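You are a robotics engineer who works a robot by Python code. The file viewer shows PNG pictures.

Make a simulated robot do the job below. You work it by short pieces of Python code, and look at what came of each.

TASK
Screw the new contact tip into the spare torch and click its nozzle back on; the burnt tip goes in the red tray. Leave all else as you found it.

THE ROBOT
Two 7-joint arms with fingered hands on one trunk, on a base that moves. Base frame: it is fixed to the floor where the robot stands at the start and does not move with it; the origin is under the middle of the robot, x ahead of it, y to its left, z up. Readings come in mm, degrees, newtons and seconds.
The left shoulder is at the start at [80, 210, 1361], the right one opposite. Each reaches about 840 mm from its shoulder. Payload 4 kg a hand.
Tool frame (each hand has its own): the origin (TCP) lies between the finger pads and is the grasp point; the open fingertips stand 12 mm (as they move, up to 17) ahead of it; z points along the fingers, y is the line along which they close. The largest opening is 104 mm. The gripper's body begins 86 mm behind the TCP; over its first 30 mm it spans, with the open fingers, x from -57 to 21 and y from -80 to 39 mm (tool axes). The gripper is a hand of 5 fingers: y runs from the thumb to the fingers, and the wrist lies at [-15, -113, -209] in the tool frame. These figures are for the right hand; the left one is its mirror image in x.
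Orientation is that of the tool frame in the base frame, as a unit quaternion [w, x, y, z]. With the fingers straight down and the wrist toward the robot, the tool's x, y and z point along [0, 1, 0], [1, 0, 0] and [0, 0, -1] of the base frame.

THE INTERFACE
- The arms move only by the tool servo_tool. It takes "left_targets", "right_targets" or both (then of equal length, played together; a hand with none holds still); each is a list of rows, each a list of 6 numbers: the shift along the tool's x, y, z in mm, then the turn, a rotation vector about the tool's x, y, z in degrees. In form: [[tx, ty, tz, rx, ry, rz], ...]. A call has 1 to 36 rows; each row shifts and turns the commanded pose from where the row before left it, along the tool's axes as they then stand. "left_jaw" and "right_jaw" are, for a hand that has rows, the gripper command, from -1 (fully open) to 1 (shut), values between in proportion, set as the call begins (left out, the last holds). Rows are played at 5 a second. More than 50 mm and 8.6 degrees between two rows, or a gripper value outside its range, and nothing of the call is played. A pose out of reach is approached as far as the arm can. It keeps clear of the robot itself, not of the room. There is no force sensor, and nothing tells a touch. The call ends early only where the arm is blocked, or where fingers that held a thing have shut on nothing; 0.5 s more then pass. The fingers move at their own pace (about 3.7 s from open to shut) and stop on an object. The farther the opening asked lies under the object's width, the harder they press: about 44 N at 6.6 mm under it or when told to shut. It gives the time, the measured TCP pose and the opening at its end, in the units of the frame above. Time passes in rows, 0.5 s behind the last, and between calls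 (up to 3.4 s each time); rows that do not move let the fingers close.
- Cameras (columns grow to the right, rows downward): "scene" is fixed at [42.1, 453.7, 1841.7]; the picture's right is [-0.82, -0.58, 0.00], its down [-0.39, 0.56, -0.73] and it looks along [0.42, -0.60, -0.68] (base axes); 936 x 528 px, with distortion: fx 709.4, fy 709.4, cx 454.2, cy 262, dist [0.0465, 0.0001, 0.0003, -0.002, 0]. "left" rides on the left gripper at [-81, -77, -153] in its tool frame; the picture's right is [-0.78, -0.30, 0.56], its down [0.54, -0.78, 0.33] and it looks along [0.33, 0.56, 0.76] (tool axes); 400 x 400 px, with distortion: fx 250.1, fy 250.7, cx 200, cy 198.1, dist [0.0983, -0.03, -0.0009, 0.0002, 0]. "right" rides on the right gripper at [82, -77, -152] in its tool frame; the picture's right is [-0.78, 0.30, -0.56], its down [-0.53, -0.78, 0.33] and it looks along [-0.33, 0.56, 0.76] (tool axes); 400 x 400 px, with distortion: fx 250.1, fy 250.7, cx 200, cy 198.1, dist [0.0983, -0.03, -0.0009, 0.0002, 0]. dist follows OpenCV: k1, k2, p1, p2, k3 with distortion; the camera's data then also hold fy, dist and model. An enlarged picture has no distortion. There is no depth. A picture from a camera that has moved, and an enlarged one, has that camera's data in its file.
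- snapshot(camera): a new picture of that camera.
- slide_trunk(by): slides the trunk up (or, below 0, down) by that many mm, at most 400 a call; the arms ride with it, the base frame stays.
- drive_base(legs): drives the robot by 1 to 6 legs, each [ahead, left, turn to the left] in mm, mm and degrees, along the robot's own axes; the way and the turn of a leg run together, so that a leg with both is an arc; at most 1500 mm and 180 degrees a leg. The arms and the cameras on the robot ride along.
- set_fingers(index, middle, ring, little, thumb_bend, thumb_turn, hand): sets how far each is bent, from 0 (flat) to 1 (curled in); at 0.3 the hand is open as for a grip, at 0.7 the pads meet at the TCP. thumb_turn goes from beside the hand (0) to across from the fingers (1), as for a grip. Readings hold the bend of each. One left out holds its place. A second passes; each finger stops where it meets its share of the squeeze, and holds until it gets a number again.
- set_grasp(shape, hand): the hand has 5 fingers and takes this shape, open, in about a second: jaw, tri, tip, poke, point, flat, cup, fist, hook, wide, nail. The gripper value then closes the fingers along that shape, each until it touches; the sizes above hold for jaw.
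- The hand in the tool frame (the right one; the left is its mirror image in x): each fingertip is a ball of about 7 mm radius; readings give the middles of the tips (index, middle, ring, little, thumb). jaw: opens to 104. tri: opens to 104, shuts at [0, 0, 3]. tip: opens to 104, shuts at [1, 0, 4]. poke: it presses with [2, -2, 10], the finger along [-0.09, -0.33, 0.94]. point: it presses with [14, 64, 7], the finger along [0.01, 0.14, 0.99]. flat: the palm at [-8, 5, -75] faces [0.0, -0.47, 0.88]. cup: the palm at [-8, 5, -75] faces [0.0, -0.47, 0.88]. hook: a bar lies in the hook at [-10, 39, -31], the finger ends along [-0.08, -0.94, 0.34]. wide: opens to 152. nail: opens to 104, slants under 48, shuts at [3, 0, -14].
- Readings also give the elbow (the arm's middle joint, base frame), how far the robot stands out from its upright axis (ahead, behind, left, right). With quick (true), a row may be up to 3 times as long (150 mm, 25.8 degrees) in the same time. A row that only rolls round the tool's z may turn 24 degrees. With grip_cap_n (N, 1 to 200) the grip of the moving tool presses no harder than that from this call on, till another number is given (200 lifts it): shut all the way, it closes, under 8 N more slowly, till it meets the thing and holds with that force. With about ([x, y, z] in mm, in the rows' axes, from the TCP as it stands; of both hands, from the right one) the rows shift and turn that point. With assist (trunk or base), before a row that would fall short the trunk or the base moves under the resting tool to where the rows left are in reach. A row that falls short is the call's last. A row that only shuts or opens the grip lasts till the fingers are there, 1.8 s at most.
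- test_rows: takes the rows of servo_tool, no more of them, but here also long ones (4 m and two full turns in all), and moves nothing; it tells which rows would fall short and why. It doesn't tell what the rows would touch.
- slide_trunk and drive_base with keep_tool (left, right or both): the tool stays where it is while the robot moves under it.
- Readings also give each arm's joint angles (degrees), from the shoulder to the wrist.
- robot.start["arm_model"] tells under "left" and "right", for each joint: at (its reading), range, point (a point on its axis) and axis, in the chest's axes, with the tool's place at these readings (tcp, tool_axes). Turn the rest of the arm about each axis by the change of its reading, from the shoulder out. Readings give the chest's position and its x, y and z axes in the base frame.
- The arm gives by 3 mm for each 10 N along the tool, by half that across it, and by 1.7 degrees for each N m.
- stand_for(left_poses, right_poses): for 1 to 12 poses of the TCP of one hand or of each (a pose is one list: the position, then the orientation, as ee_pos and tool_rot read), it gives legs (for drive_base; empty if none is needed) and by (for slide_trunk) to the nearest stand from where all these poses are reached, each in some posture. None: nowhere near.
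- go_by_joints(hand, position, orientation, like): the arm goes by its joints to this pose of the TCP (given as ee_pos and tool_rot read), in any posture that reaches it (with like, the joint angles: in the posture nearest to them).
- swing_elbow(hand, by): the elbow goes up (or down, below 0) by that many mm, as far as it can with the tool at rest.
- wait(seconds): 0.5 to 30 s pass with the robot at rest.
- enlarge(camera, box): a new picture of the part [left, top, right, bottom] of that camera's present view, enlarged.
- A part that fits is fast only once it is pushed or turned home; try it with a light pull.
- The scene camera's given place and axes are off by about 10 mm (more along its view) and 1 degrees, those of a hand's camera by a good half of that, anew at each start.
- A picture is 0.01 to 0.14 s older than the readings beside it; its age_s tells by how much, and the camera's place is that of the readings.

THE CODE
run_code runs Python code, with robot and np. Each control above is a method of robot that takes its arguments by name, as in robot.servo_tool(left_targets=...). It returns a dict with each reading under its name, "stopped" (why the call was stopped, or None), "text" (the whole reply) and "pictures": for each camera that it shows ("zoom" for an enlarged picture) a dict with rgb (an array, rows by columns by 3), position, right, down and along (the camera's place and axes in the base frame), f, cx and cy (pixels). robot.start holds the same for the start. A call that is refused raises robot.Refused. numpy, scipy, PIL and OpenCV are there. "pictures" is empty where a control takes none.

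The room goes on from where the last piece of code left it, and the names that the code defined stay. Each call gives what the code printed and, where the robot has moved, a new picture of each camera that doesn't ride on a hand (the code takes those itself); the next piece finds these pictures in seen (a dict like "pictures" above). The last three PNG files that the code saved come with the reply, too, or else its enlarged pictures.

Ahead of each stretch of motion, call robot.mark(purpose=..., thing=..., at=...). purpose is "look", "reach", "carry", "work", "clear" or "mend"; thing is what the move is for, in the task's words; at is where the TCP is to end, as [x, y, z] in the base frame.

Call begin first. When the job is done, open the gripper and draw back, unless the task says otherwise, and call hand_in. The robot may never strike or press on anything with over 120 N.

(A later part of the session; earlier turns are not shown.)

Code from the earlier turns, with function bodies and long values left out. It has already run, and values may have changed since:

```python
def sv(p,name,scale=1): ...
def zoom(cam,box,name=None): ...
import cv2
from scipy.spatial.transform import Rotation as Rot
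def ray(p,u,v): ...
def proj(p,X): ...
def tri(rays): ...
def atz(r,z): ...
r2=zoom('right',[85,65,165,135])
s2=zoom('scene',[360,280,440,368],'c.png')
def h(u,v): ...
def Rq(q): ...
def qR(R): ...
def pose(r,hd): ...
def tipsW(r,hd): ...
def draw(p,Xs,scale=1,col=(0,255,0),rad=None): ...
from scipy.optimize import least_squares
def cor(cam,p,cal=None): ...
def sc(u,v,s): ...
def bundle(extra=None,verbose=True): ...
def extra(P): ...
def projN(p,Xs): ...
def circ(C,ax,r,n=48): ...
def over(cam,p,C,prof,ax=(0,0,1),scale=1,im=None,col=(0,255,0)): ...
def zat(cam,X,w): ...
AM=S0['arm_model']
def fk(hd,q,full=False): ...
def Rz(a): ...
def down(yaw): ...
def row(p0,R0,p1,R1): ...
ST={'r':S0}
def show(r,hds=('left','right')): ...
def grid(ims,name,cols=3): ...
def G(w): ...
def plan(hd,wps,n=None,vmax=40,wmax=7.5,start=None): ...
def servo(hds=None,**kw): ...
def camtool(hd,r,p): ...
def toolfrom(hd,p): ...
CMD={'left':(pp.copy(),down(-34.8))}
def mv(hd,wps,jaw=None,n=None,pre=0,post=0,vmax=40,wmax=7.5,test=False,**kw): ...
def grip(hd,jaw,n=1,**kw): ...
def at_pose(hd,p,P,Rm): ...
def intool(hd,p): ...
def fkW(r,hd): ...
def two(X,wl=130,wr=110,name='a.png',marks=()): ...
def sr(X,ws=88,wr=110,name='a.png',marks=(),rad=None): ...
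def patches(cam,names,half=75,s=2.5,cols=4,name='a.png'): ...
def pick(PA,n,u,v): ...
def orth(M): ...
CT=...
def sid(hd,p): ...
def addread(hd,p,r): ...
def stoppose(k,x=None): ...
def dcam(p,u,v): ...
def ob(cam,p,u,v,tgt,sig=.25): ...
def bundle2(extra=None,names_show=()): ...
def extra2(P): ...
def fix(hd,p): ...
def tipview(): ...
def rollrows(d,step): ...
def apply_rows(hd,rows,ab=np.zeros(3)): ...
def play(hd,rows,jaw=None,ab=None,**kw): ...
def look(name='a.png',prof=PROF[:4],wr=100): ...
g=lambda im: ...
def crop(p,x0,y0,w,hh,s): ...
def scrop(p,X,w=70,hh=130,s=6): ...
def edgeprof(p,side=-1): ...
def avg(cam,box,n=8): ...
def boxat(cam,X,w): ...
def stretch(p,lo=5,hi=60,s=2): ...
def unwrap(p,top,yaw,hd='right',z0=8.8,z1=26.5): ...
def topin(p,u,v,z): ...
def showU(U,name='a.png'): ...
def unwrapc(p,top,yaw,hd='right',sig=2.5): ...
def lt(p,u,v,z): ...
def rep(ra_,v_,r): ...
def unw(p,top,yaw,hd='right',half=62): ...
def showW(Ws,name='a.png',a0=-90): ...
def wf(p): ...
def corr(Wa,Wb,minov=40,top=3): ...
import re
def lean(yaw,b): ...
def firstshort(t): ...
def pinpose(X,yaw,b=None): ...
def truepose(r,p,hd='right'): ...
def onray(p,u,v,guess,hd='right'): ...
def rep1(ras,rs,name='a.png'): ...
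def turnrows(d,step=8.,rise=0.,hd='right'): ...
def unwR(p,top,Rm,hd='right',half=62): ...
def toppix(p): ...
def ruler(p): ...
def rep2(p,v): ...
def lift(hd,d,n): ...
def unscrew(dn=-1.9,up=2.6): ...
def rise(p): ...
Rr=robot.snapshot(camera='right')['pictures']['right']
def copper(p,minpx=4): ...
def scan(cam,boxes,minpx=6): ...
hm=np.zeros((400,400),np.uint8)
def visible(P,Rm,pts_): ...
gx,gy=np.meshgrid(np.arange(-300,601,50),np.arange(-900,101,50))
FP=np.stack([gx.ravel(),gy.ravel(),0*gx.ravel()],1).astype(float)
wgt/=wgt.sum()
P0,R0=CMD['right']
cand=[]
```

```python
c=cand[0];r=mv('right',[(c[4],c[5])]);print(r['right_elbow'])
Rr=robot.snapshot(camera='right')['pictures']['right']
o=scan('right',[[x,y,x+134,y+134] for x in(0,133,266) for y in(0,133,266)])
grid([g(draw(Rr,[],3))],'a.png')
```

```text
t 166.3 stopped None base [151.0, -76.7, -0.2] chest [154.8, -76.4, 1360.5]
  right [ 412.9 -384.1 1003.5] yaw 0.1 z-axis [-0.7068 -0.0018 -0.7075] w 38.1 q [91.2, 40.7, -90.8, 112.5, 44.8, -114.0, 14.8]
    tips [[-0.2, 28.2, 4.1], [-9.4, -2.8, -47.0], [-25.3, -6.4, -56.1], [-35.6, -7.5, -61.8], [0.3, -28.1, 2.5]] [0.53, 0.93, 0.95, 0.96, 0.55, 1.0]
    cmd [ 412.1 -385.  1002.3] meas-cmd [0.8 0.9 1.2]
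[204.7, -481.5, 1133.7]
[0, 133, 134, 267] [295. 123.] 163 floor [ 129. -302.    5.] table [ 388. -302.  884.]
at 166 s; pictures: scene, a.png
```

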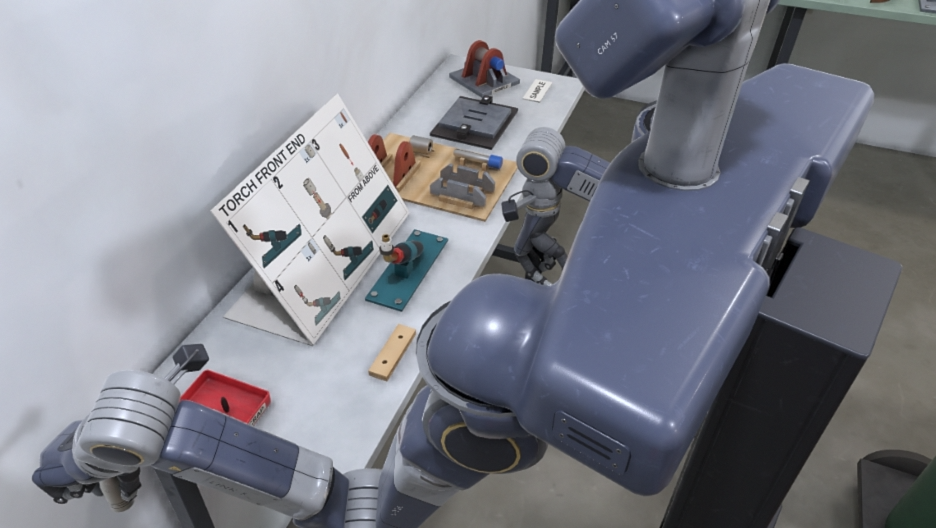

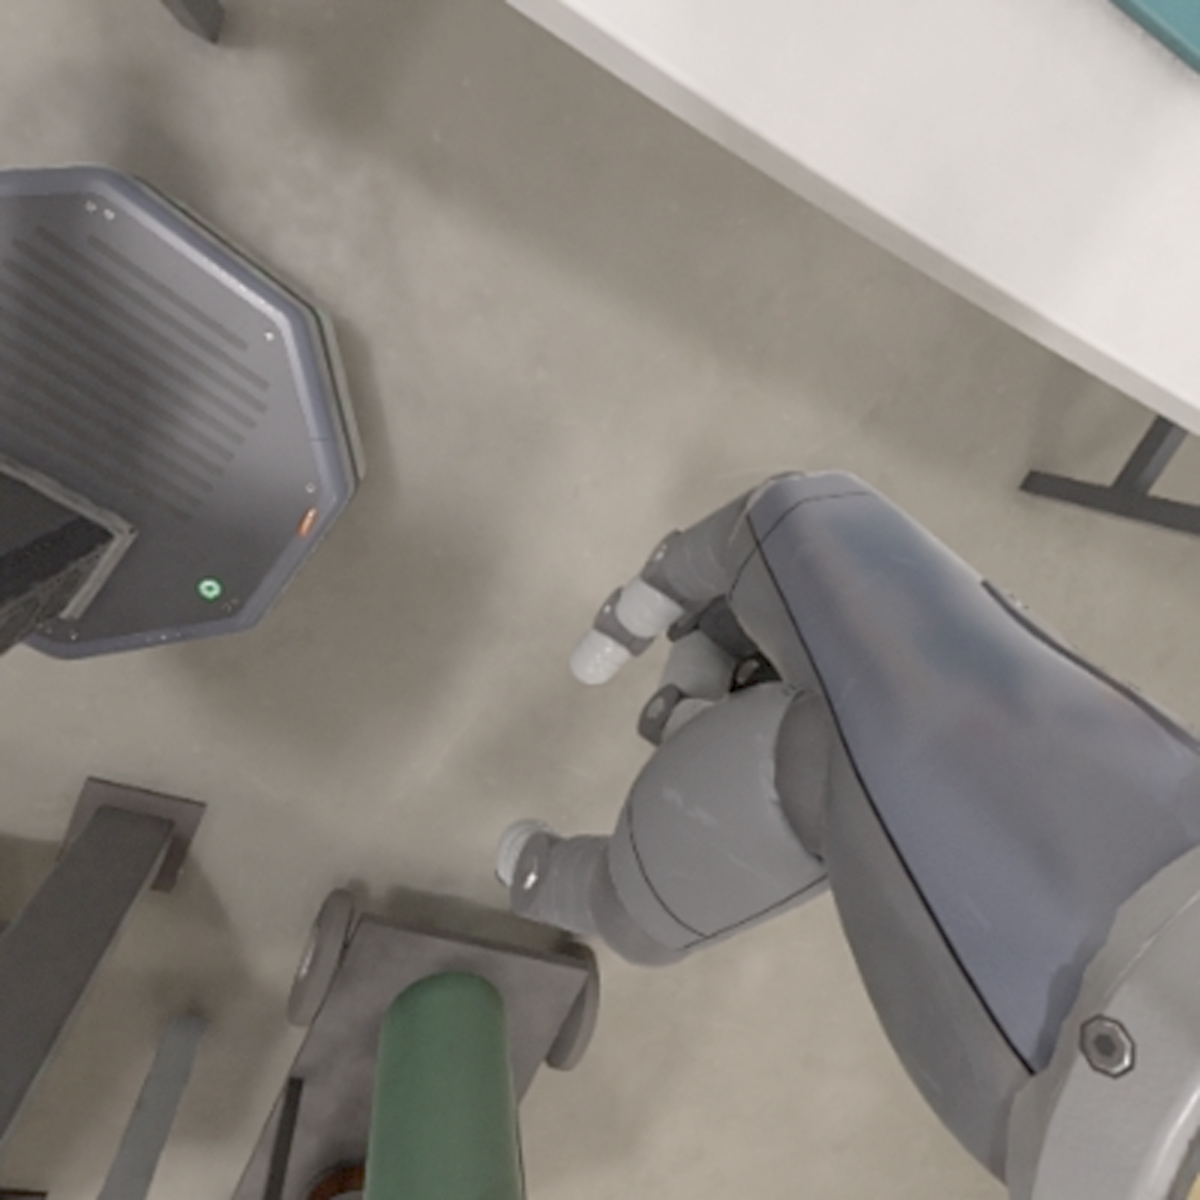

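```python
f1=avg('right',[69,141,136,208],6);f2=avg('right',[0,50,180,230],3);R_f1=r
grid([g(draw(f1,[],2)),g(draw(f2,[],2))],'a.png')
print(cor('right',f1)['position'],r['text'])
```

```text
[ 472.92832493 -302.56319492 1172.31863368] time: 166.3
left_ee_pos: [612.5, 320.3, 1111.5]
left_tool_rot: [0.0, 0.632, 0.775, 0.0]
left_width: 16.6
left_shape: tri
left_bend: [0.64, 0.64, 1.0, 1.0, 0.61, 1.0]
left_fingertips: [[-9.4, 14.5, 4.6], [9.5, 14.9, 4.6], [24.9, -4.5, -66.1], [37.5, -6.4, -69.6], [0.9, -18.1, 3.2]]
left_joint angles: [22.0, 29.7, 14.8, 107.8, 7.9, -102.6, -21.3]
left_elbow: [357.4, 180.3, 1089.4]
right_ee_pos: [412.9, -384.1, 1003.5]
right_tool_rot: [-0.27, 0.653, 0.654, -0.271]
right_width: 38.1
right_shape: tip
right_bend: [0.53, 0.93, 0.95, 0.96, 0.55, 1.0]
right_fingertips: [[-0.2, 28.2, 4.1], [-9.4, -2.8, -47.0], [-25.3, -6.4, -56.1], [-35.6, -7.5, -61.8], [0.3, -28.1, 2.5]]
right_joint angles: [91.2, 40.7, -90.8, 112.5, 44.8, -114.0, 14.8]
right_elbow: [204.7, -481.5, 1133.7]
right joints allow a turn about the tool's z of: [150.0, -160.0]
trunk travel left (down, up): [-736.0, 104.0]
robot x, y, heading: [151.0, -76.7, -0.2]
stands out: [513.0, 270.0, 463.0, 476.0]
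chest position: [154.8, -76.4, 1360.5]
chest axes: [[1.0, -0.0019, -0.0019], [0.0019, 1.0, 0.0001], [0.0019, -0.0001, 1.0]]
at 166 s; pictures: a.png
```

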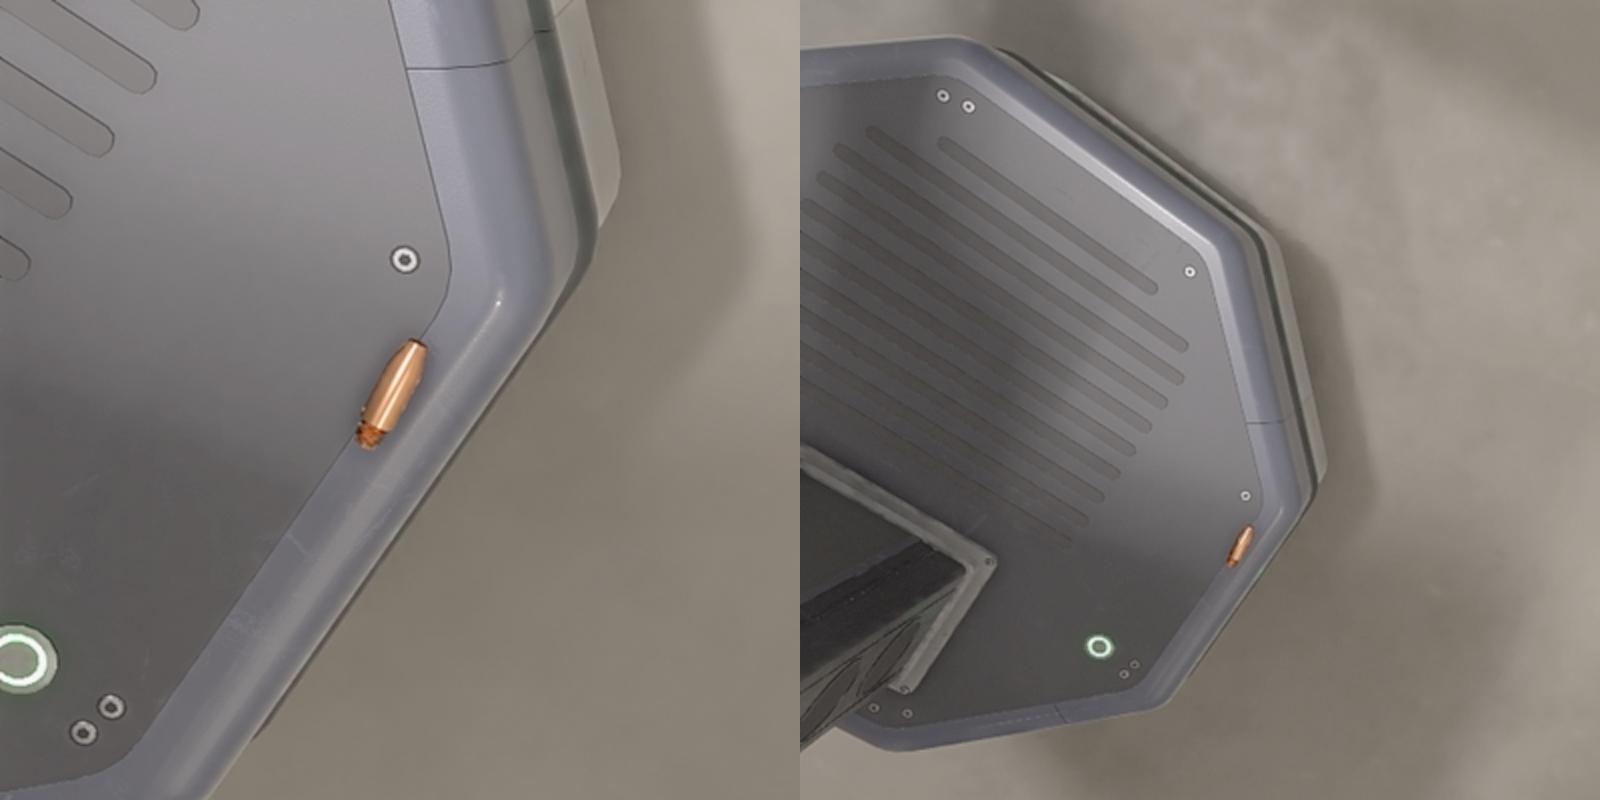

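```python
q1,q2=cor('right',f1),cor('right',f2)
for z in(200,220,240,260,280):
    a=atz(ray(q2,*h(140,141)),z);b=atz(ray(q2,*h(356,291)),z)
    a2=atz(ray(q2,*h(68,129)),z);b2=atz(ray(q2,*h(386,348)),z)
    c1=atz(ray(q1,*h(417,343)),z+5);c2=atz(ray(q1,*h(365,447)),z+5)
    print(z,'rib middle y',((a+b)[1]/2).round(1),((a2+b2)[1]/2).round(1),'tip',c1.round(0),c2.round(0),np.linalg.norm(c1-c2).round(1))
P0,R0=CMD['right']
for z in(330,290,270,250,235):
    print(z,robot.test_rows(right_targets=[row(P0,R0,[200,-302,z],down(98))])['text'].split('\n')[0])
    print('   ',robot.stand_for(right_poses=[[200,-302,z]+qR(down(98))])['text'])
```

```text
200 rib middle y -65.7 -65.5 tip [ 208. -300.  205.] [ 171. -305.  205.] 37.4
220 rib middle y -70.6 -70.4 tip [ 213. -300.  225.] [ 177. -305.  225.] 36.6
240 rib middle y -75.5 -75.3 tip [ 219. -300.  245.] [ 183. -305.  245.] 35.8
260 rib middle y -80.4 -80.1 tip [ 224. -300.  265.] [ 189. -305.  265.] 35.0
280 rib middle y -85.2 -85.0 tip [ 230. -300.  285.] [ 196. -305.  285.] 34.3
330 right hand would fall short: row 1 (row 1: joint 1, 3 at its end (1 is at the shoulder); short by 414.0 mm and 61.0 degrees; the last pose is in reach with the trunk moved by -300.0 mm; with assist the robot looks for a place from which the rows are in reach)
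    legs: []
by: -400.0
290 right hand would fall short: row 1 (row 1: joint 1, 3 at its end (1 is at the shoulder); short by 424.0 mm and 60.0 degrees; the last pose is in reach with the trunk moved by -350.0 mm; with assist the robot looks for a place from which the rows are in reach)
    legs: []
by: -400.0
270 right hand would fall short: row 1 (row 1: joint 4 at its end (1 is at the shoulder); short by 293.0 mm and 41.0 degrees; the last pose is in reach with the trunk moved by -350.0 mm; with assist the robot looks for a place from which the rows are in reach)
    legs: []
by: -500.0
250 right hand would fall short: row 1 (row 1: joint 4 at its end (1 is at the shoulder); short by 314.0 mm and 42.0 degrees; no clear posture reaches the last pose from here; with assist the robot looks for a place from which the rows are in reach)
    legs: [[-75.0, 75.0, 0.0]]
by: -500.0
235 right hand would fall short: row 1 (row 1: joint 4 at its end (1 is at the shoulder); short by 329.0 mm and 43.0 degrees; no clear posture reaches the last pose from here; with assist the robot looks for a place from which the rows are in reach)
    legs: [[-75.0, 75.0, 0.0]]
by: -500.0
at 166 s; pictures: scene
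```

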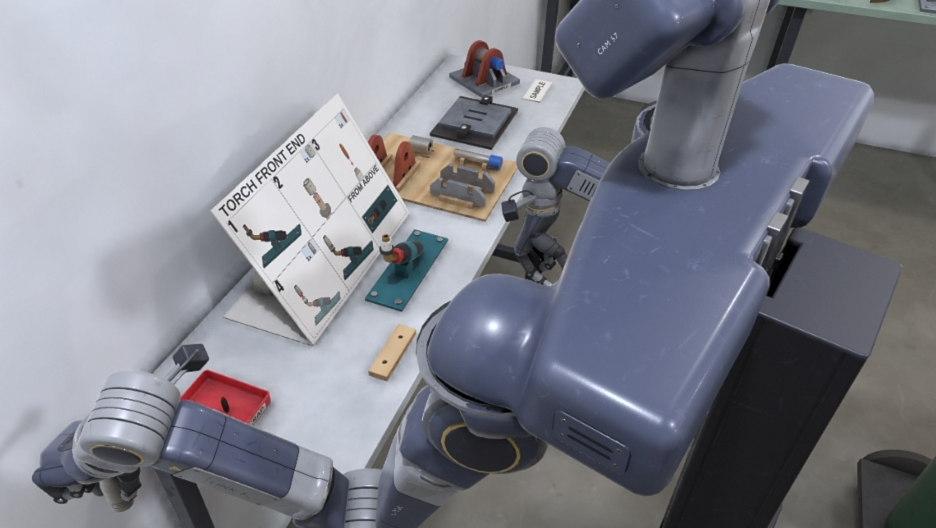

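```python
def okpose(P,Rm): return robot.stand_for(right_poses=[list(map(float,P))+qR(Rm)])['legs']==[]
def zlim(x,y,Rm,lo=225,hi=285):
    while hi-lo>1:
        m=(lo+hi)/2
        if okpose([x,y,m],Rm): hi=m
        else: lo=m
    return hi
for pit in(0,-20,-40,20):
    Rm=down(98)@Rot.from_euler('x',pit,degrees=True).as_matrix()
    z=zlim(202,-302,Rm);print(pit,z,[round(z+(Rm@np.array(t))[2],1) for t in np.array(ST['r']['right_fingertips'])[[0,4]]])
```

```text
0 266.25 [np.float64(262.2), np.float64(263.8)]
-20 275.625 [np.float64(281.4), np.float64(263.7)]
-40 283.125 [np.float64(298.1), np.float64(263.1)]
20 275.625 [np.float64(262.1), np.float64(282.9)]
at 166 s; pictures: scene
```

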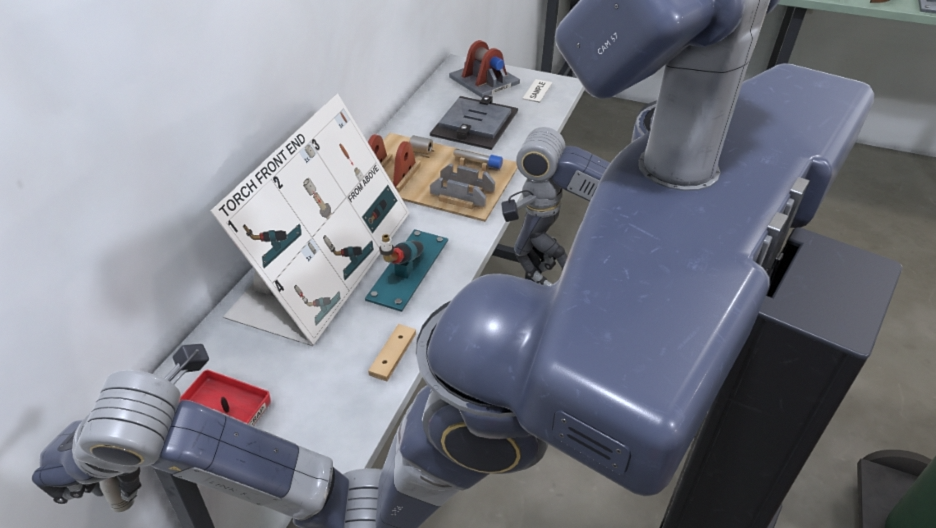

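```python
for wp in([([380,-380,900],down(45)@Rot.from_euler('x',20,degrees=True).as_matrix()),([205,-305,750],down(98))],
           [([400,-330,900],down(30)),([205,-305,750],down(98))]):
    mv('right',wp,test=True)
```

```text
18 right hand would fall short: row 12, 13, 14, 15, 16, 17, 18 (row 12: joint 1, 3 at its end (1 is at the shoulder); short by 19.0 mm and 4.0 degrees; another posture of the arm reaches the last pose; with assist the robot looks for a place from which the rows are in reach)
right fingertips at the last pose, as now bent (base frame): [[202.0, -276.0, 746.0], [215.0, -305.0, 797.0], [231.0, -307.0, 806.0], [242.0, -306.0, 812.0], [210.0, -331.0, 747.0]]
20 right hand would fall short: row 8, 9, 11, 12, 13, 14, 15, 16, 17, 18, 19, 20 (row 8: joint 1, 3 at its end (1 is at the shoulder); short by 6.0 mm and 3.0 degrees; another posture of the arm reaches the last pose; with assist the robot looks for a place from which the rows are in reach)
right fingertips at the last pose, as now bent (base frame): [[202.0, -276.0, 746.0], [215.0, -305.0, 797.0], [231.0, -307.0, 806.0], [242.0, -306.0, 812.0], [210.0, -331.0, 747.0]]
at 166 s; pictures: scene
```

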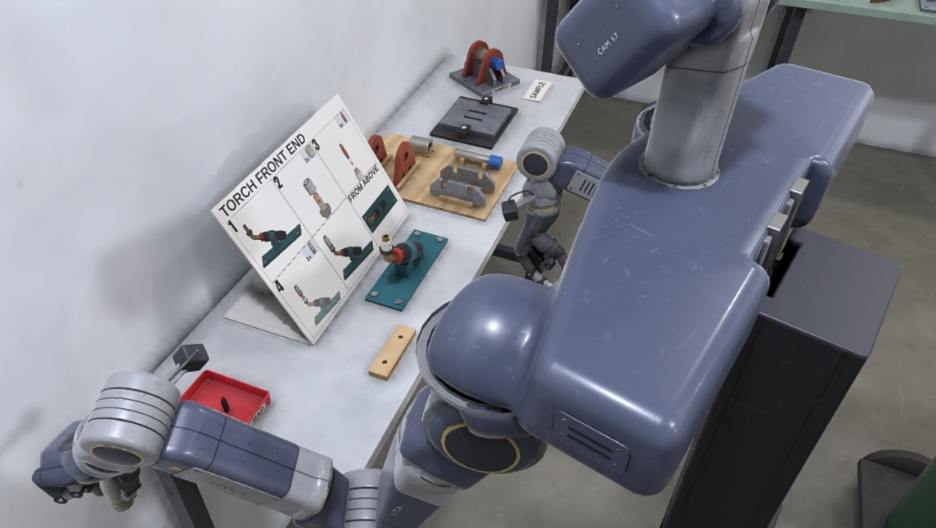

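```python
def ik(hd,P,Rm,q0,chest,w=.02,qref=None):
    rg=np.array(AM[hd]['range'],float);qref=q0 if qref is None else qref
    def f(q):
        p,O=fk(hd,q);return np.concatenate([p+chest-P,np.degrees(Rot.from_matrix(orth(O).T@Rm).as_rotvec())*4,w*(q-qref)])
    s=least_squares(f,np.clip(q0,rg[:,0]+2.1,rg[:,1]-2.1),bounds=(rg[:,0]+2,rg[:,1]-2));return s.x,np.linalg.norm(s.fun[:6])
ch=np.array(ST['r']['chest position']);qn=np.array(ST['r']['right_joint angles'])
for q0 in(qn,[0,-30,0,70,0,0,-90],[60,-30,-60,70,0,0,-90],[-60,-30,0,70,0,0,-90],[-90,40,90,70,0,0,-90],[90,-40,-90,70,0,0,-90]):
    q,e=ik('right',np.array([205,-305,730]),down(98),np.array(q0,float),ch)
    q2,e2=ik('right',np.array([202,-302,655]),down(98),q,ch)
    print(q.round(0),round(e,1),'elbow',(fk('right',q,True)[2][3]+ch).round(0),q2.round(0),round(e2,1))
```

```text
[ 105.   40. -145.   57.   98.  -62. -132.] 79.4 elbow [ 168. -482. 1142.] [ 105.   28. -145.   31.  108.  -56. -156.] 52.3
[ -18.  -41.   26.   78.   60.  -68. -140.] 0.0 elbow [  30. -343. 1146.] [ -21.  -30.   30.   55.   61.  -61. -151.] 0.0
[  49.  -25.   17.   78.   16.  -91. -170.] 0.0 elbow [ 144. -175. 1096.] [  32.  -18.   27.   55.   21.  -77. -170.] 0.0
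[-103.  -56.   -6.   78.   31.   17.  -26.] 0.0 elbow [ 294. -537. 1208.] [-105.  -41.   -8.   55.   29.   25.  -19.] 0.0
[ -61.   14.  145.   63.  -16.  -96. -170.] 66.5 elbow [ 266. -204. 1073.] [ -64.    5.  145.   41.   -8.  -78. -170.] 46.8
[  49.  -25.   17.   78.   16.  -91. -170.] 0.0 elbow [ 144. -175. 1096.] [  32.  -18.   27.   55.   21.  -77. -170.] 0.0
at 166 s; pictures: none, as the robot has not moved
```

```python
qt,_=ik('right',np.array([205,-305,730]),down(98),np.array([0,-35,15,75,50,-70,-145.]),ch);print(qt.round(0))
nrm=np.array([.974,.228,0])
for s in np.linspace(0,1,9):
    P,O,ps,_=fk('right',qn+(qt-qn)*s,True);P=P+ch;ps=ps+ch;cam=P+O@CT['right'][0]
    print(P.round(0),ps[3].round(0),ps[5].round(0),'to table edge',[round(502-x@nrm) for x in(P,ps[5],cam)])
```

```text
[  -4.  -36.   28.   78.   49.  -76. -146.]
[ 413. -383. 1004.] [ 209. -481. 1133.] [ 480. -397. 1233.] to table edge [187, 125, 118]
[ 474. -334. 1003.] [ 242. -437. 1101.] [ 507. -387. 1233.] to table edge [116, 96, 106]
[ 513. -284.  995.] [ 255. -385. 1078.] [ 523. -377. 1214.] to table edge [67, 78, 106]
[ 528. -238.  972.] [ 248. -333. 1064.] [ 526. -365. 1174.] to table edge [42, 73, 117]
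[ 516. -200.  933.] [ 221. -289. 1060.] [ 510. -350. 1118.] to table edge [45, 85, 140]
[ 475. -176.  879.] [ 180. -260. 1066.] [ 470. -338. 1053.] to table edge [79, 121, 185]
[ 404. -179.  817.] [ 131. -250. 1080.] [ 405. -338.  994.] to table edge [149, 184, 257]
[ 309. -218.  762.] [  82. -260. 1102.] [ 322. -362.  952.] to table edge [251, 271, 353]
[ 205. -305.  730.] [  40. -289. 1130.] [ 236. -415.  939.] to table edge [372, 367, 460]
at 166 s; pictures: none, as the robot has not moved
```

```python
wp=[]
for s,dx in((.25,-60),(.5,-90),(.75,-50)):
    P,O=fk('right',qn+(qt-qn)*s);wp.append((P+ch+[dx,-20,0],orth(O)))
wp.append(([205,-305,730],down(98)))
mv('right',wp,test=True)
mv('right',wp+[([202,-302,650],down(98))],test=True)
```

```text
23 right hand would fall short: row 16, 17, 18, 19, 20, 21, 22, 23 (row 16: joint 1, 3 at its end (1 is at the shoulder); short by 13.0 mm and 1.0 degrees; another posture of the arm reaches the last pose; with assist the robot looks for a place from which the rows are in reach)
right fingertips at the last pose, as now bent (base frame): [[202.0, -276.0, 726.0], [215.0, -305.0, 777.0], [231.0, -307.0, 786.0], [242.0, -306.0, 792.0], [210.0, -331.0, 727.0]]
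25 right hand would fall short: row 16, 17, 18, 19, 20, 21, 22, 23, 24 (row 16: joint 1, 3 at its end (1 is at the shoulder); short by 18.0 mm and 2.0 degrees; another posture of the arm reaches the last pose; with assist the robot looks for a place from which the rows are in reach)
right fingertips at the last pose, as now bent (base frame): [[199.0, -273.0, 646.0], [212.0, -302.0, 697.0], [228.0, -304.0, 706.0], [239.0, -303.0, 712.0], [206.0, -328.0, 647.0]]
at 166 s; pictures: scene
```

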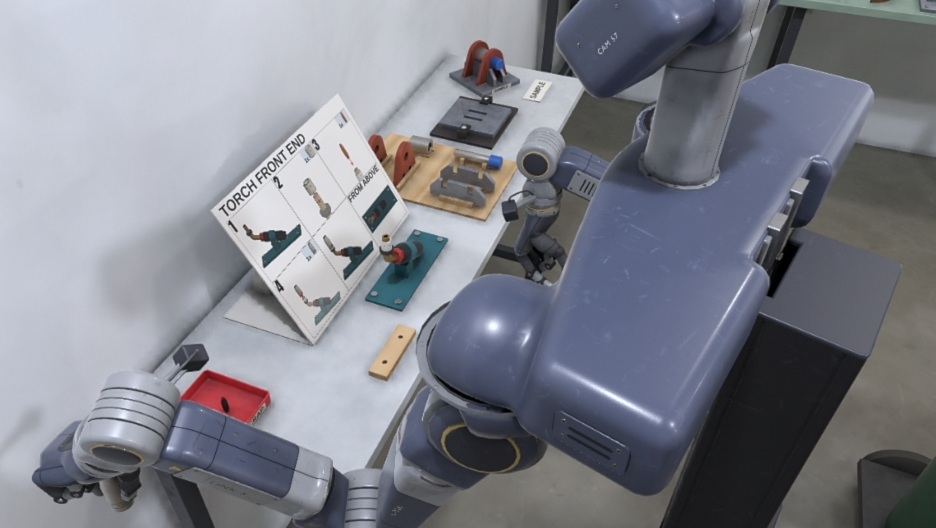

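```python
robot.mark(purpose='mend',thing='new contact tip',at=[202,-302,262])
try:
    r=robot.go_by_joints(hand='right',position=[205,-305,730],orientation=qR(down(98)),like=list(map(float,qt)));ST['r']=r;show(r);print(r['right_elbow'])
except robot.Refused as e: print('refused',e)
```

```text
t 170.4 stopped None base [151.0, -76.8, -0.2] chest [152.5, -76.2, 1360.7]
  left [ 612.5  320.7 1111. ] yaw 11.6 z-axis [ 0.  0. -1.] w 16.6 q [22.0, 29.9, 14.7, 107.6, 7.8, -102.6, -21.2]
    tips [[-9.4, 14.5, 4.6], [8.1, 15.7, 4.2], [24.9, -4.5, -66.1], [37.5, -6.4, -69.6], [-0.9, -17.6, 3.1]] [0.64, 0.64, 1.0, 1.0, 0.61, 1.0]
  right [ 205.3 -306.3  730.3] yaw 97.9 z-axis [-0.0021  0.0019 -1.    ] w 38.1 q [-4.9, -36.7, 27.9, 78.1, 50.1, -75.6, -145.6]
    tips [[-0.2, 28.2, 4.1], [-9.4, -2.8, -47.0], [-25.3, -6.4, -56.1], [-35.6, -7.5, -61.8], [0.3, -28.1, 2.5]] [0.53, 0.93, 0.95, 0.96, 0.55, 1.0]
[38.6, -293.4, 1129.9]
at 170 s; pictures: scene
```

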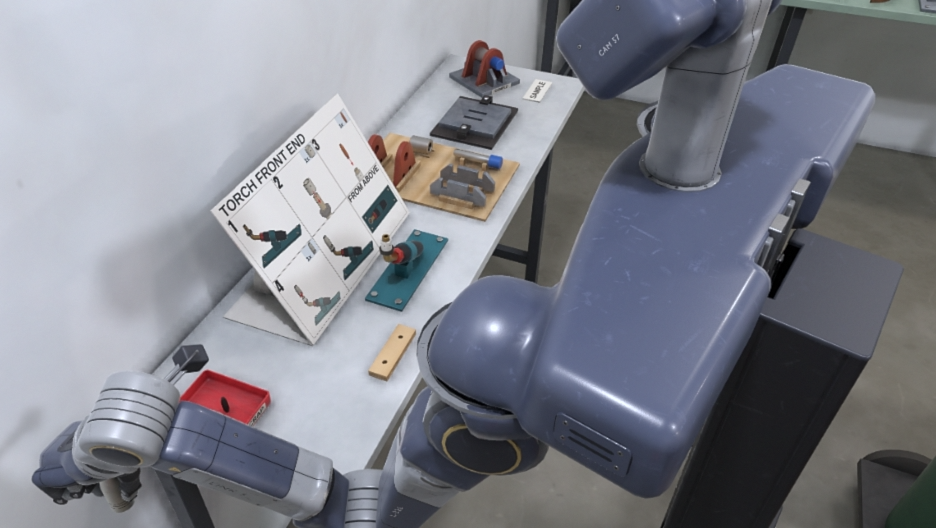

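```python
r=robot.slide_trunk(by=-400);ST['r']=r;show(r);print(r['right_elbow'],r['left_elbow'])
FX=np.array([201,-302.5,249.])
Rr=robot.snapshot(camera='right')['pictures']['right'];f3=avg('right',boxat('right',FX+[15,5,0],90),4);R_f3=r
grid([g(draw(cor('right',Rr),[FX],2)),g(draw(cor('right',f3),[FX],2))],'a.png')
CMD['right']=truepose(r,f3);print(CMD['right'][0])
print(robot.test_rows(right_targets=[[0,0,55,0,0,0]]+[[0,0,1,0,0,0]]*30)['text'])
```

```text
t 175.9 stopped None base [151.0, -76.8, -0.2] chest [152.5, -76.6, 960.6]
  left [612.2 319.5 711.7] yaw 11.6 z-axis [ 0.  0. -1.] w 16.3 q [22.0, 30.0, 14.8, 107.5, 7.8, -102.6, -21.3]
    tips [[-9.4, 14.5, 4.6], [8.1, 15.7, 4.2], [24.9, -4.5, -66.1], [37.5, -6.4, -69.6], [-0.5, -18.8, 3.9]] [0.64, 0.64, 1.0, 1.0, 0.61, 1.0]
  right [ 205.  -304.2  331.1] yaw 97.8 z-axis [-0.0021  0.0019 -1.    ] w 38.1 q [-4.8, -36.7, 27.7, 78.2, 50.0, -75.5, -145.5]
    tips [[-0.2, 28.2, 4.1], [-9.4, -2.8, -47.0], [-25.3, -6.4, -56.1], [-35.6, -7.5, -61.8], [0.3, -28.1, 2.5]] [0.53, 0.93, 0.95, 0.96, 0.55, 1.0]
[38.3, -292.1, 730.6] [358.4, 178.3, 692.0]
[ 203.56872151 -304.76243414  330.7991354 ]
right hand would fall short: row 14, 15, 16, 17, 18, 19, 20, 21, 22, 23, 24, 25, 26, 27, 28, 29, 30, 31 (row 14: the arm would meet the robot's body; short by 4.0 mm and 0.0 degrees; no clear posture reaches the last pose from here; it does with the base 0.0 mm ahead and 100.0 to the left; with assist the robot looks for a place from which the rows are in reach)
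right fingertips at the last pose, as now bent (base frame): [[201.0, -277.0, 241.0], [214.0, -307.0, 292.0], [231.0, -308.0, 301.0], [242.0, -308.0, 307.0], [209.0, -333.0, 242.0]]
at 176 s; pictures: scene, a.png
```

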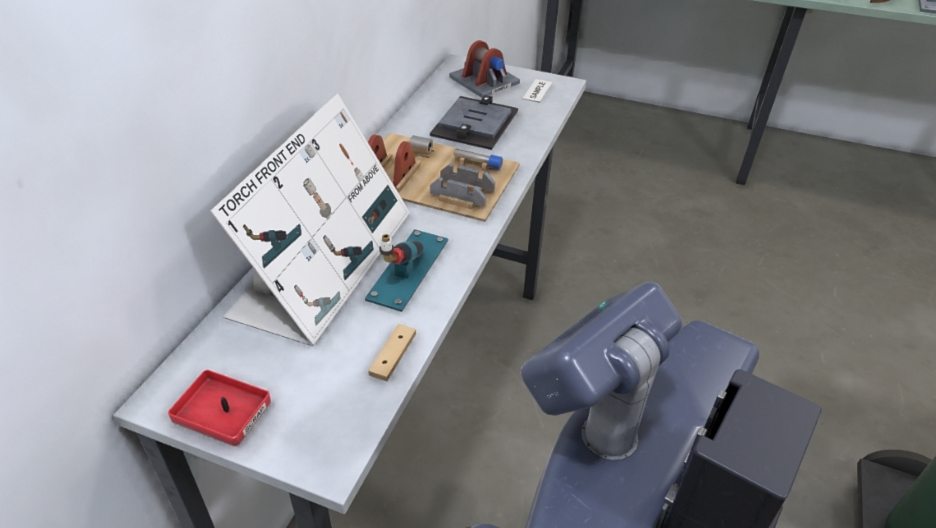

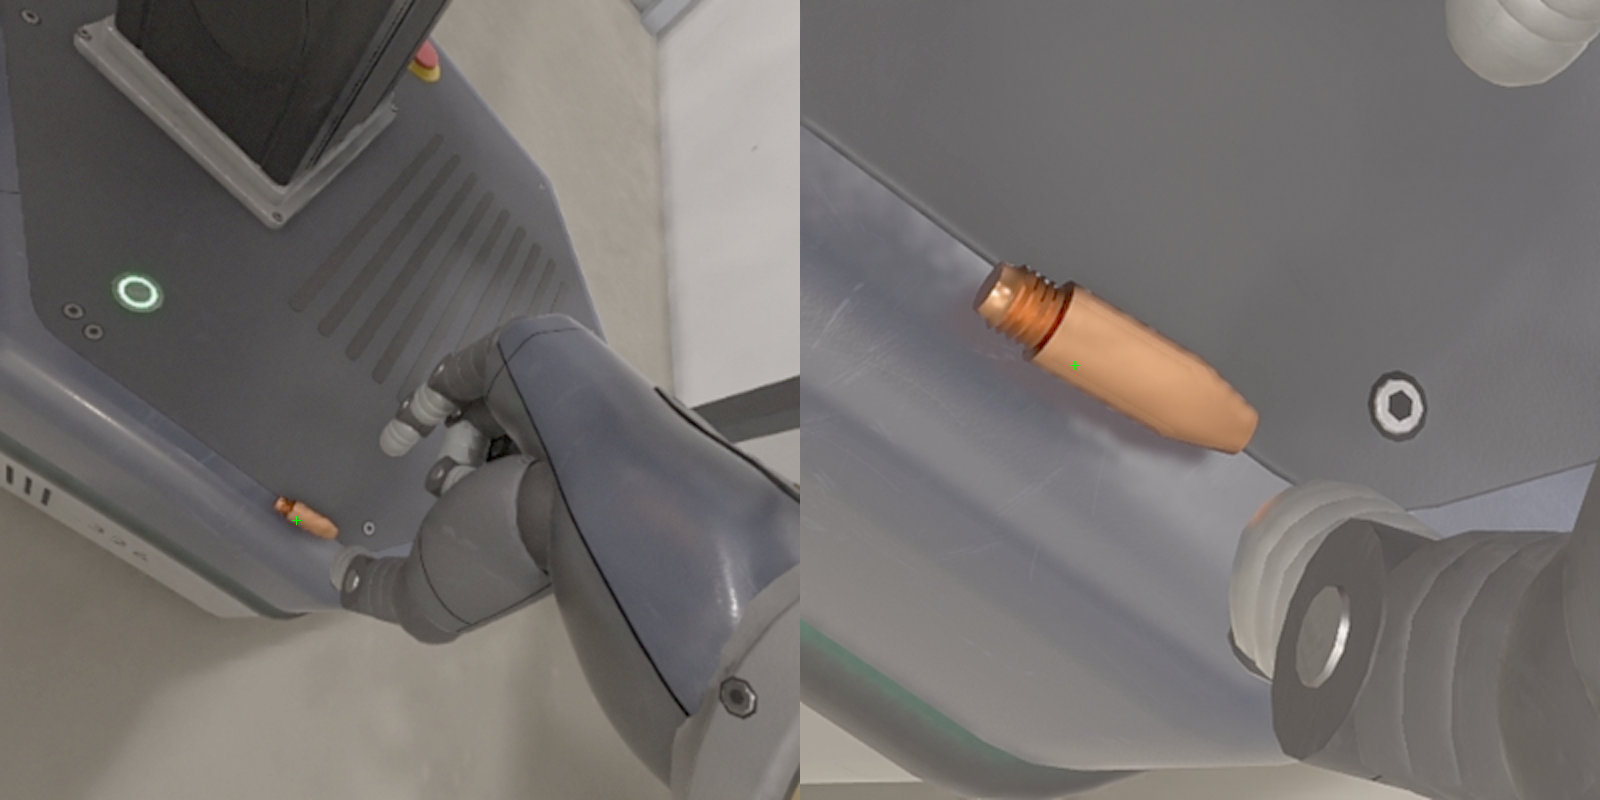

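```python
q1=cor('right',at_pose('right',f1,*truepose(R_f1,f1)));q3=cor('right',at_pose('right',f3,*truepose(R_f3,f3)));qw=cor('right',at_pose('right',Rr,*truepose(R_f3,f3)))
for n,a,b in(('screw',(q1,404,259),(q3,598,405)),('button',(q1,18,659),(qw,138,292)),('screw2',(q1,111,706),(qw,93,331)),('stub end',(q1,367,441),(q3,189,288)),('cone end',(q1,417,343),(q3,446,431))):
    X,e=tri([ray(a[0],*h(*a[1:])),ray(b[0],*h(*b[1:]))]);print(n,X.round(1),np.round(e,1))
for z in(250,253,256,259):
    a=atz(ray(q3,*h(189,288)),z);b=atz(ray(q3,*h(446,431)),z);print(z,a.round(1),b.round(1),np.linalg.norm(a-b).round(1),np.degrees(np.arctan2(*(b-a)[1::-1])).round(1))
```

```text
screw [ 240.5 -283.1  251.1] [0.7 0.7]
button [  76.  -259.5  254.5] [0.5 0.5]
screw2 [  76.8 -287.7  252.6] [0.6 0.6]
stub end [ 188.7 -303.2  254. ] [1. 1.]
cone end [ 222.8 -299.2  255.9] [0.6 0.6]
250 [ 189.2 -300.9  250. ] [ 224.7 -296.3  250. ] 35.8 7.2
253 [ 188.5 -302.   253. ] [ 223.5 -297.5  253. ] 35.4 7.2
256 [ 187.8 -303.1  256. ] [ 222.4 -298.7  256. ] 34.9 7.2
259 [ 187.1 -304.2  259. ] [ 221.3 -299.9  259. ] 34.5 7.2
at 176 s; pictures: none, as the robot has not moved
```

```python
r=robot.set_grasp(shape='tri',hand='right');ST['r']=r;show(r,['right'])
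def lim():
    t=robot.test_rows(right_targets=[[0,0,float(CMD['right'][0][2]-275),0,0,0]]+[[0,0,1,0,0,0]]*30)['text'];k=firstshort(t);print('first short at z',None if k is None else 276-k,re.findall(r'short by [\d.]+ mm',t))
lim()
r=robot.set_fingers(index=.14,middle=.14,hand='right');ST['r']=r;show(r,['right']);lim()
```

```text
t 176.8 stopped None base [151.0, -76.8, -0.2] chest [152.5, -76.5, 960.5]
  right [ 205.1 -304.2  330.8] yaw 98.0 z-axis [-0.004  -0.0003 -1.    ] w 96.4 q [-4.8, -36.6, 27.7, 78.2, 50.0, -75.5, -145.5]
    tips [[8.2, 59.4, 3.3], [-8.8, 54.9, 3.6], [-25.3, -6.4, -56.1], [-35.6, -7.5, -61.8], [-0.1, -59.0, 2.1]] [0.3, 0.33, 0.95, 0.96, 0.33, 0.97]
first short at z 262 ['short by 4.0 mm']
t 178.2 stopped None base [151.0, -76.8, -0.2] chest [152.5, -76.5, 960.5]
  right [ 205.1 -304.2  330.7] yaw 98.0 z-axis [-0.004  -0.0003 -1.    ] w 97.1 q [-4.8, -36.6, 27.7, 78.1, 50.0, -75.5, -145.5]
    tips [[6.9, 52.7, 5.1], [-11.3, 75.7, -2.2], [-25.3, -6.4, -56.1], [-35.6, -7.5, -61.8], [0.1, -59.0, 0.7]] [0.33, 0.21, 0.95, 0.96, 0.35, 0.97]
first short at z 262 ['short by 4.0 mm']
at 178 s; pictures: scene
```

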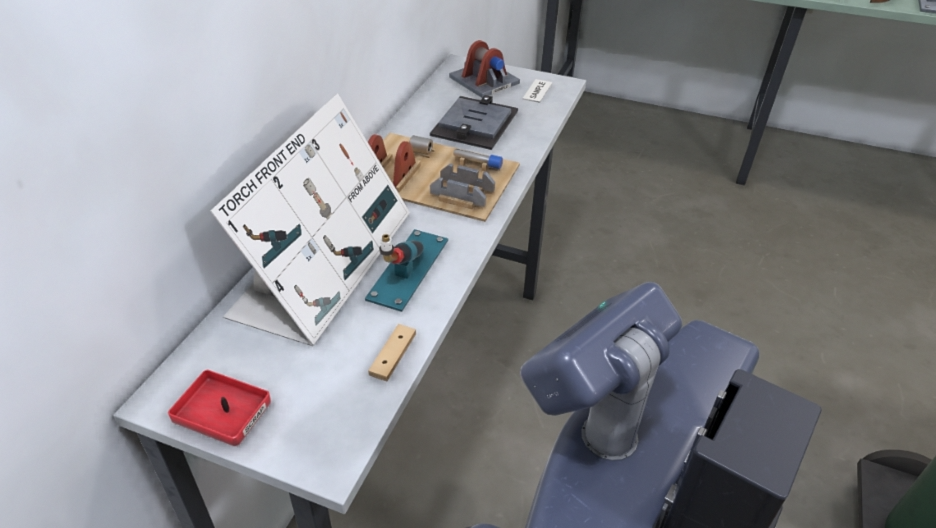

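```python
t=robot.test_rows(right_targets=[[0,0,0,0,0,0]]);print(t['text'])
Rr=robot.snapshot(camera='right')['pictures']['right']
grid([g(draw(intool('right',Rr),r['right_fingertips'],2.5,rad=7))],'a.png')
```

```text
every row is in reach
right fingertips at the last pose, as now bent (base frame): [[191.0, -253.0, 325.0], [205.0, -228.0, 332.0], [231.0, -308.0, 386.0], [242.0, -308.0, 392.0], [213.0, -363.0, 329.0]]
at 178 s; pictures: scene, a.png
```

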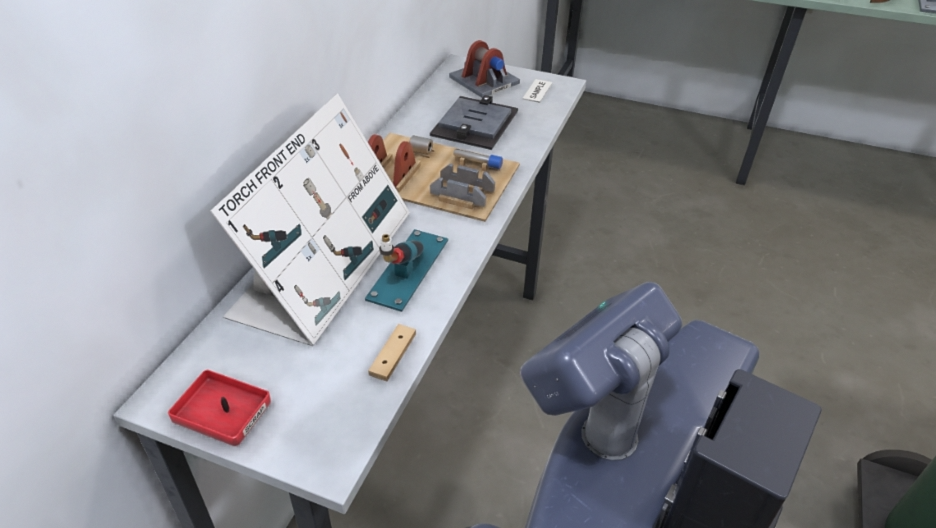

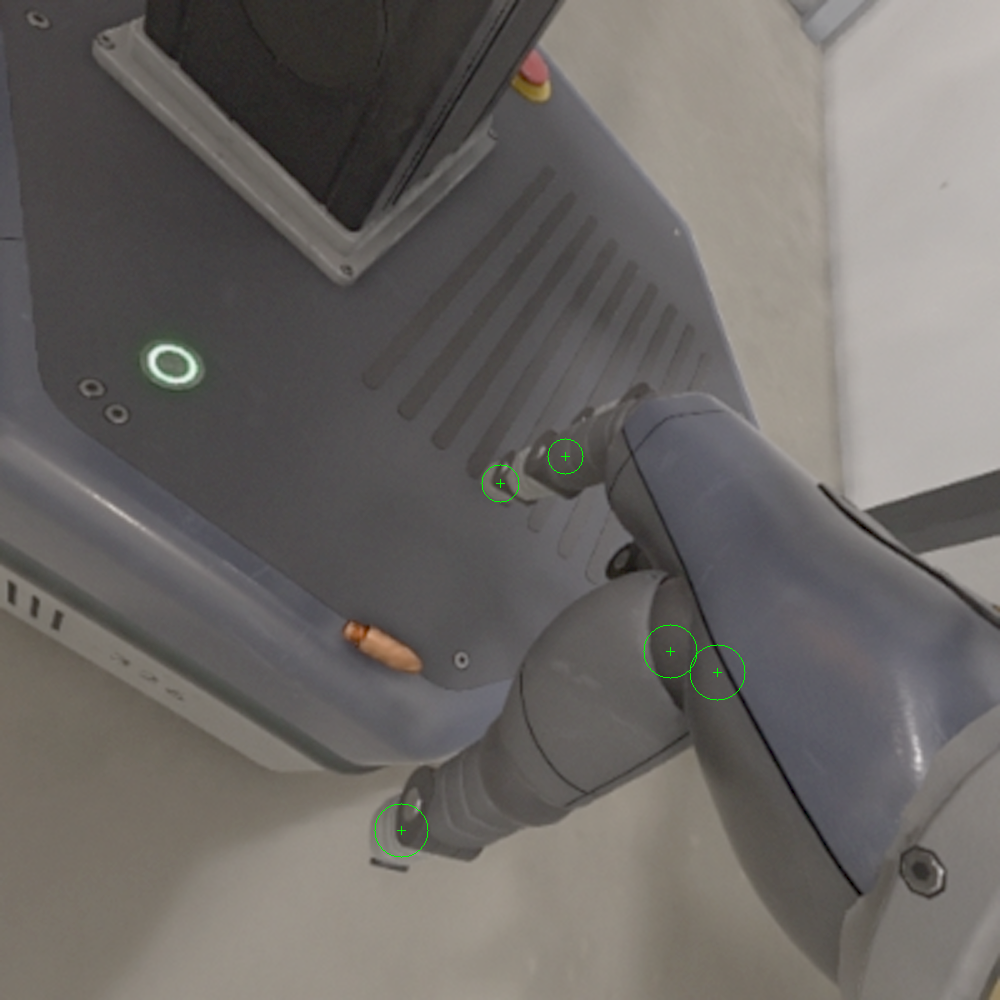

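```python
r=robot.set_fingers(index=.15,middle=.15,hand='right');ST['r']=r;show(r,['right']);lim()
```

```text
t 179.5 stopped None base [151.0, -76.8, -0.2] chest [152.5, -76.5, 960.5]
  right [ 205.1 -304.2  330.7] yaw 98.0 z-axis [-0.004  -0.0003 -1.    ] w 89.1 q [-4.9, -36.6, 27.7, 78.1, 50.0, -75.5, -145.5]
    tips [[6.4, 45.6, 7.3], [-11.3, 75.7, -2.2], [-25.3, -6.4, -56.1], [-35.6, -7.5, -61.8], [0.1, -59.0, 0.7]] [0.38, 0.2, 0.95, 0.96, 0.35, 0.97]
first short at z 264 ['short by 4.0 mm']
at 179 s; pictures: scene
```

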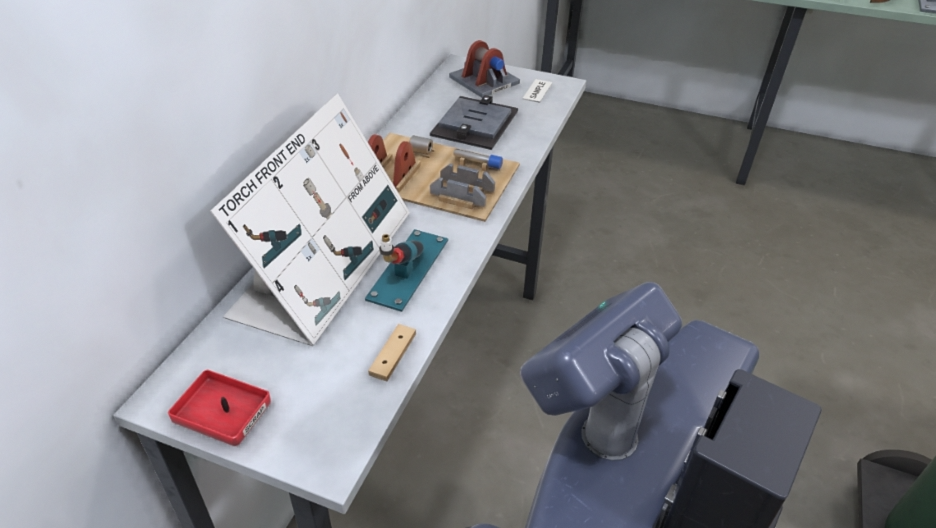

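```python
r=robot.set_grasp(shape='wide',hand='right');ST['r']=r;show(r,['right'])
r=robot.set_fingers(ring=.93,little=.93,hand='right');ST['r']=r;show(r,['right']);lim()
print(robot.test_rows(right_targets=[[0,0,0,0,0,0]])['text'])
```

```text
t 180.4 stopped None base [151.0, -76.8, -0.2] chest [152.5, -76.5, 960.5]
  right [ 205.1 -304.1  330.7] yaw 98.0 z-axis [-0.004  -0.0003 -1.    ] w 151.2 q [-4.9, -36.6, 27.7, 78.1, 50.0, -75.5, -145.5]
    tips [[5.8, 81.1, -12.9], [-10.5, 82.4, -13.1], [-28.4, 78.2, -13.6], [-45.7, 71.0, -29.2], [-0.8, -82.6, -14.2]] [0.15, 0.16, 0.17, 0.1, 0.0, 1.0]
t 181.7 stopped None base [151.0, -76.8, -0.2] chest [152.5, -76.5, 960.5]
  right [ 205.1 -304.2  330.7] yaw 98.0 z-axis [-0.004  -0.0003 -1.    ] w 151.3 q [-4.8, -36.6, 27.7, 78.1, 50.0, -75.5, -145.5]
    tips [[5.5, 82.3, -13.8], [-10.5, 82.4, -13.1], [-34.4, 64.2, -7.1], [-50.8, 58.2, -18.9], [0.1, -83.9, -15.2]] [0.14, 0.16, 0.27, 0.27, 0.0, 1.0]
first short at z 250 ['short by 4.0 mm']
every row is in reach
right fingertips at the last pose, as now bent (base frame): [[188.0, -225.0, 344.0], [204.0, -221.0, 343.0], [231.0, -237.0, 337.0], [247.0, -240.0, 349.0], [217.0, -388.0, 345.0]]
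at 182 s; pictures: scene
```

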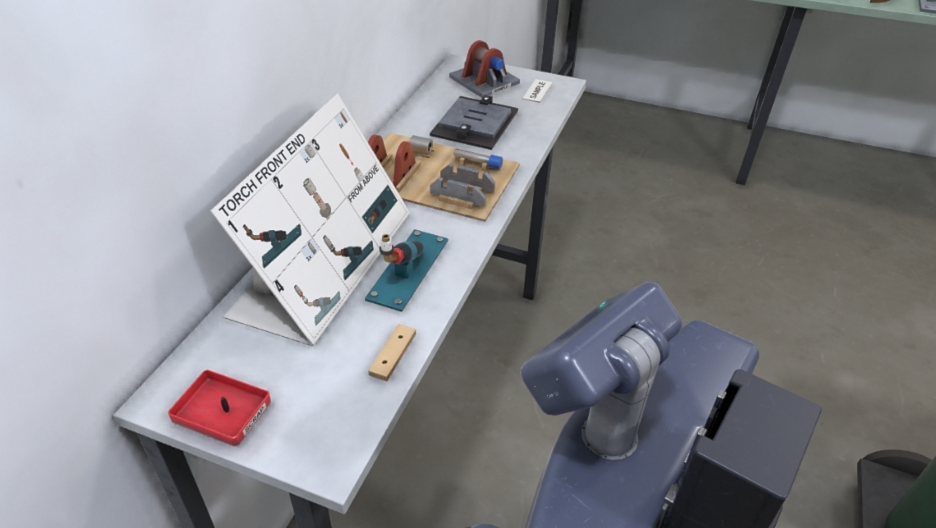

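```python
CMD['right']=(np.array([204.3,-304.6,330.7]),down(97.9))
r=mv('right',[([206.7,-300.2,285],down(97.2))],n=4,grip_cap_n=40)
r=robot.set_fingers(ring=.93,little=.93,hand='right');ST['r']=r;show(r,['right'])
print(robot.test_rows(right_targets=[[0,0,0,0,0,0]])['text'])
FX=np.array([205.7,-300.3,254.3]);f4=avg('right',boxat('right',FX+[12,5,0],76),4);R_f4=r
grid([g(draw(cor('right',f4),[FX],2))],'a.png');print(toolfrom('right',f4)[0])
```

```text
t 183.1 stopped None base [151.0, -76.8, -0.2] chest [152.6, -76.5, 960.5]
  right [ 207.7 -299.5  283.9] yaw 97.3 z-axis [-0.002  -0.0001 -1.    ] w 151.6 q [-6.5, -30.4, 28.6, 65.3, 49.8, -70.0, -149.9]
    tips [[5.5, 82.3, -13.8], [-10.5, 82.4, -13.1], [-25.1, -11.4, -32.3], [-35.1, -7.5, -18.1], [0.1, -83.9, -15.2]] [0.14, 0.16, 0.84, 0.77, 0.0, 1.0]
    cmd [ 206.7 -300.2  285. ] meas-cmd [ 1.   0.7 -1.1]
t 184.4 stopped None base [151.0, -76.8, -0.2] chest [152.6, -76.5, 960.5]
  right [ 207.7 -299.5  284.1] yaw 97.3 z-axis [-0.002  -0.0001 -1.    ] w 151.6 q [-6.5, -30.4, 28.6, 65.4, 49.8, -70.1, -149.9]
    tips [[5.5, 82.3, -13.8], [-10.5, 82.4, -13.1], [-23.8, -15.2, -49.5], [-32.9, -16.4, -41.4], [0.1, -83.9, -15.2]] [0.14, 0.16, 0.93, 0.87, 0.0, 1.0]
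every row is in reach
right fingertips at the last pose, as now bent (base frame): [[191.0, -220.0, 298.0], [208.0, -217.0, 297.0], [233.0, -313.0, 334.0], [242.0, -313.0, 325.0], [218.0, -384.0, 299.0]]
[ 205.21486213 -301.99821767  284.40829101]
at 184 s; pictures: scene, a.png
```

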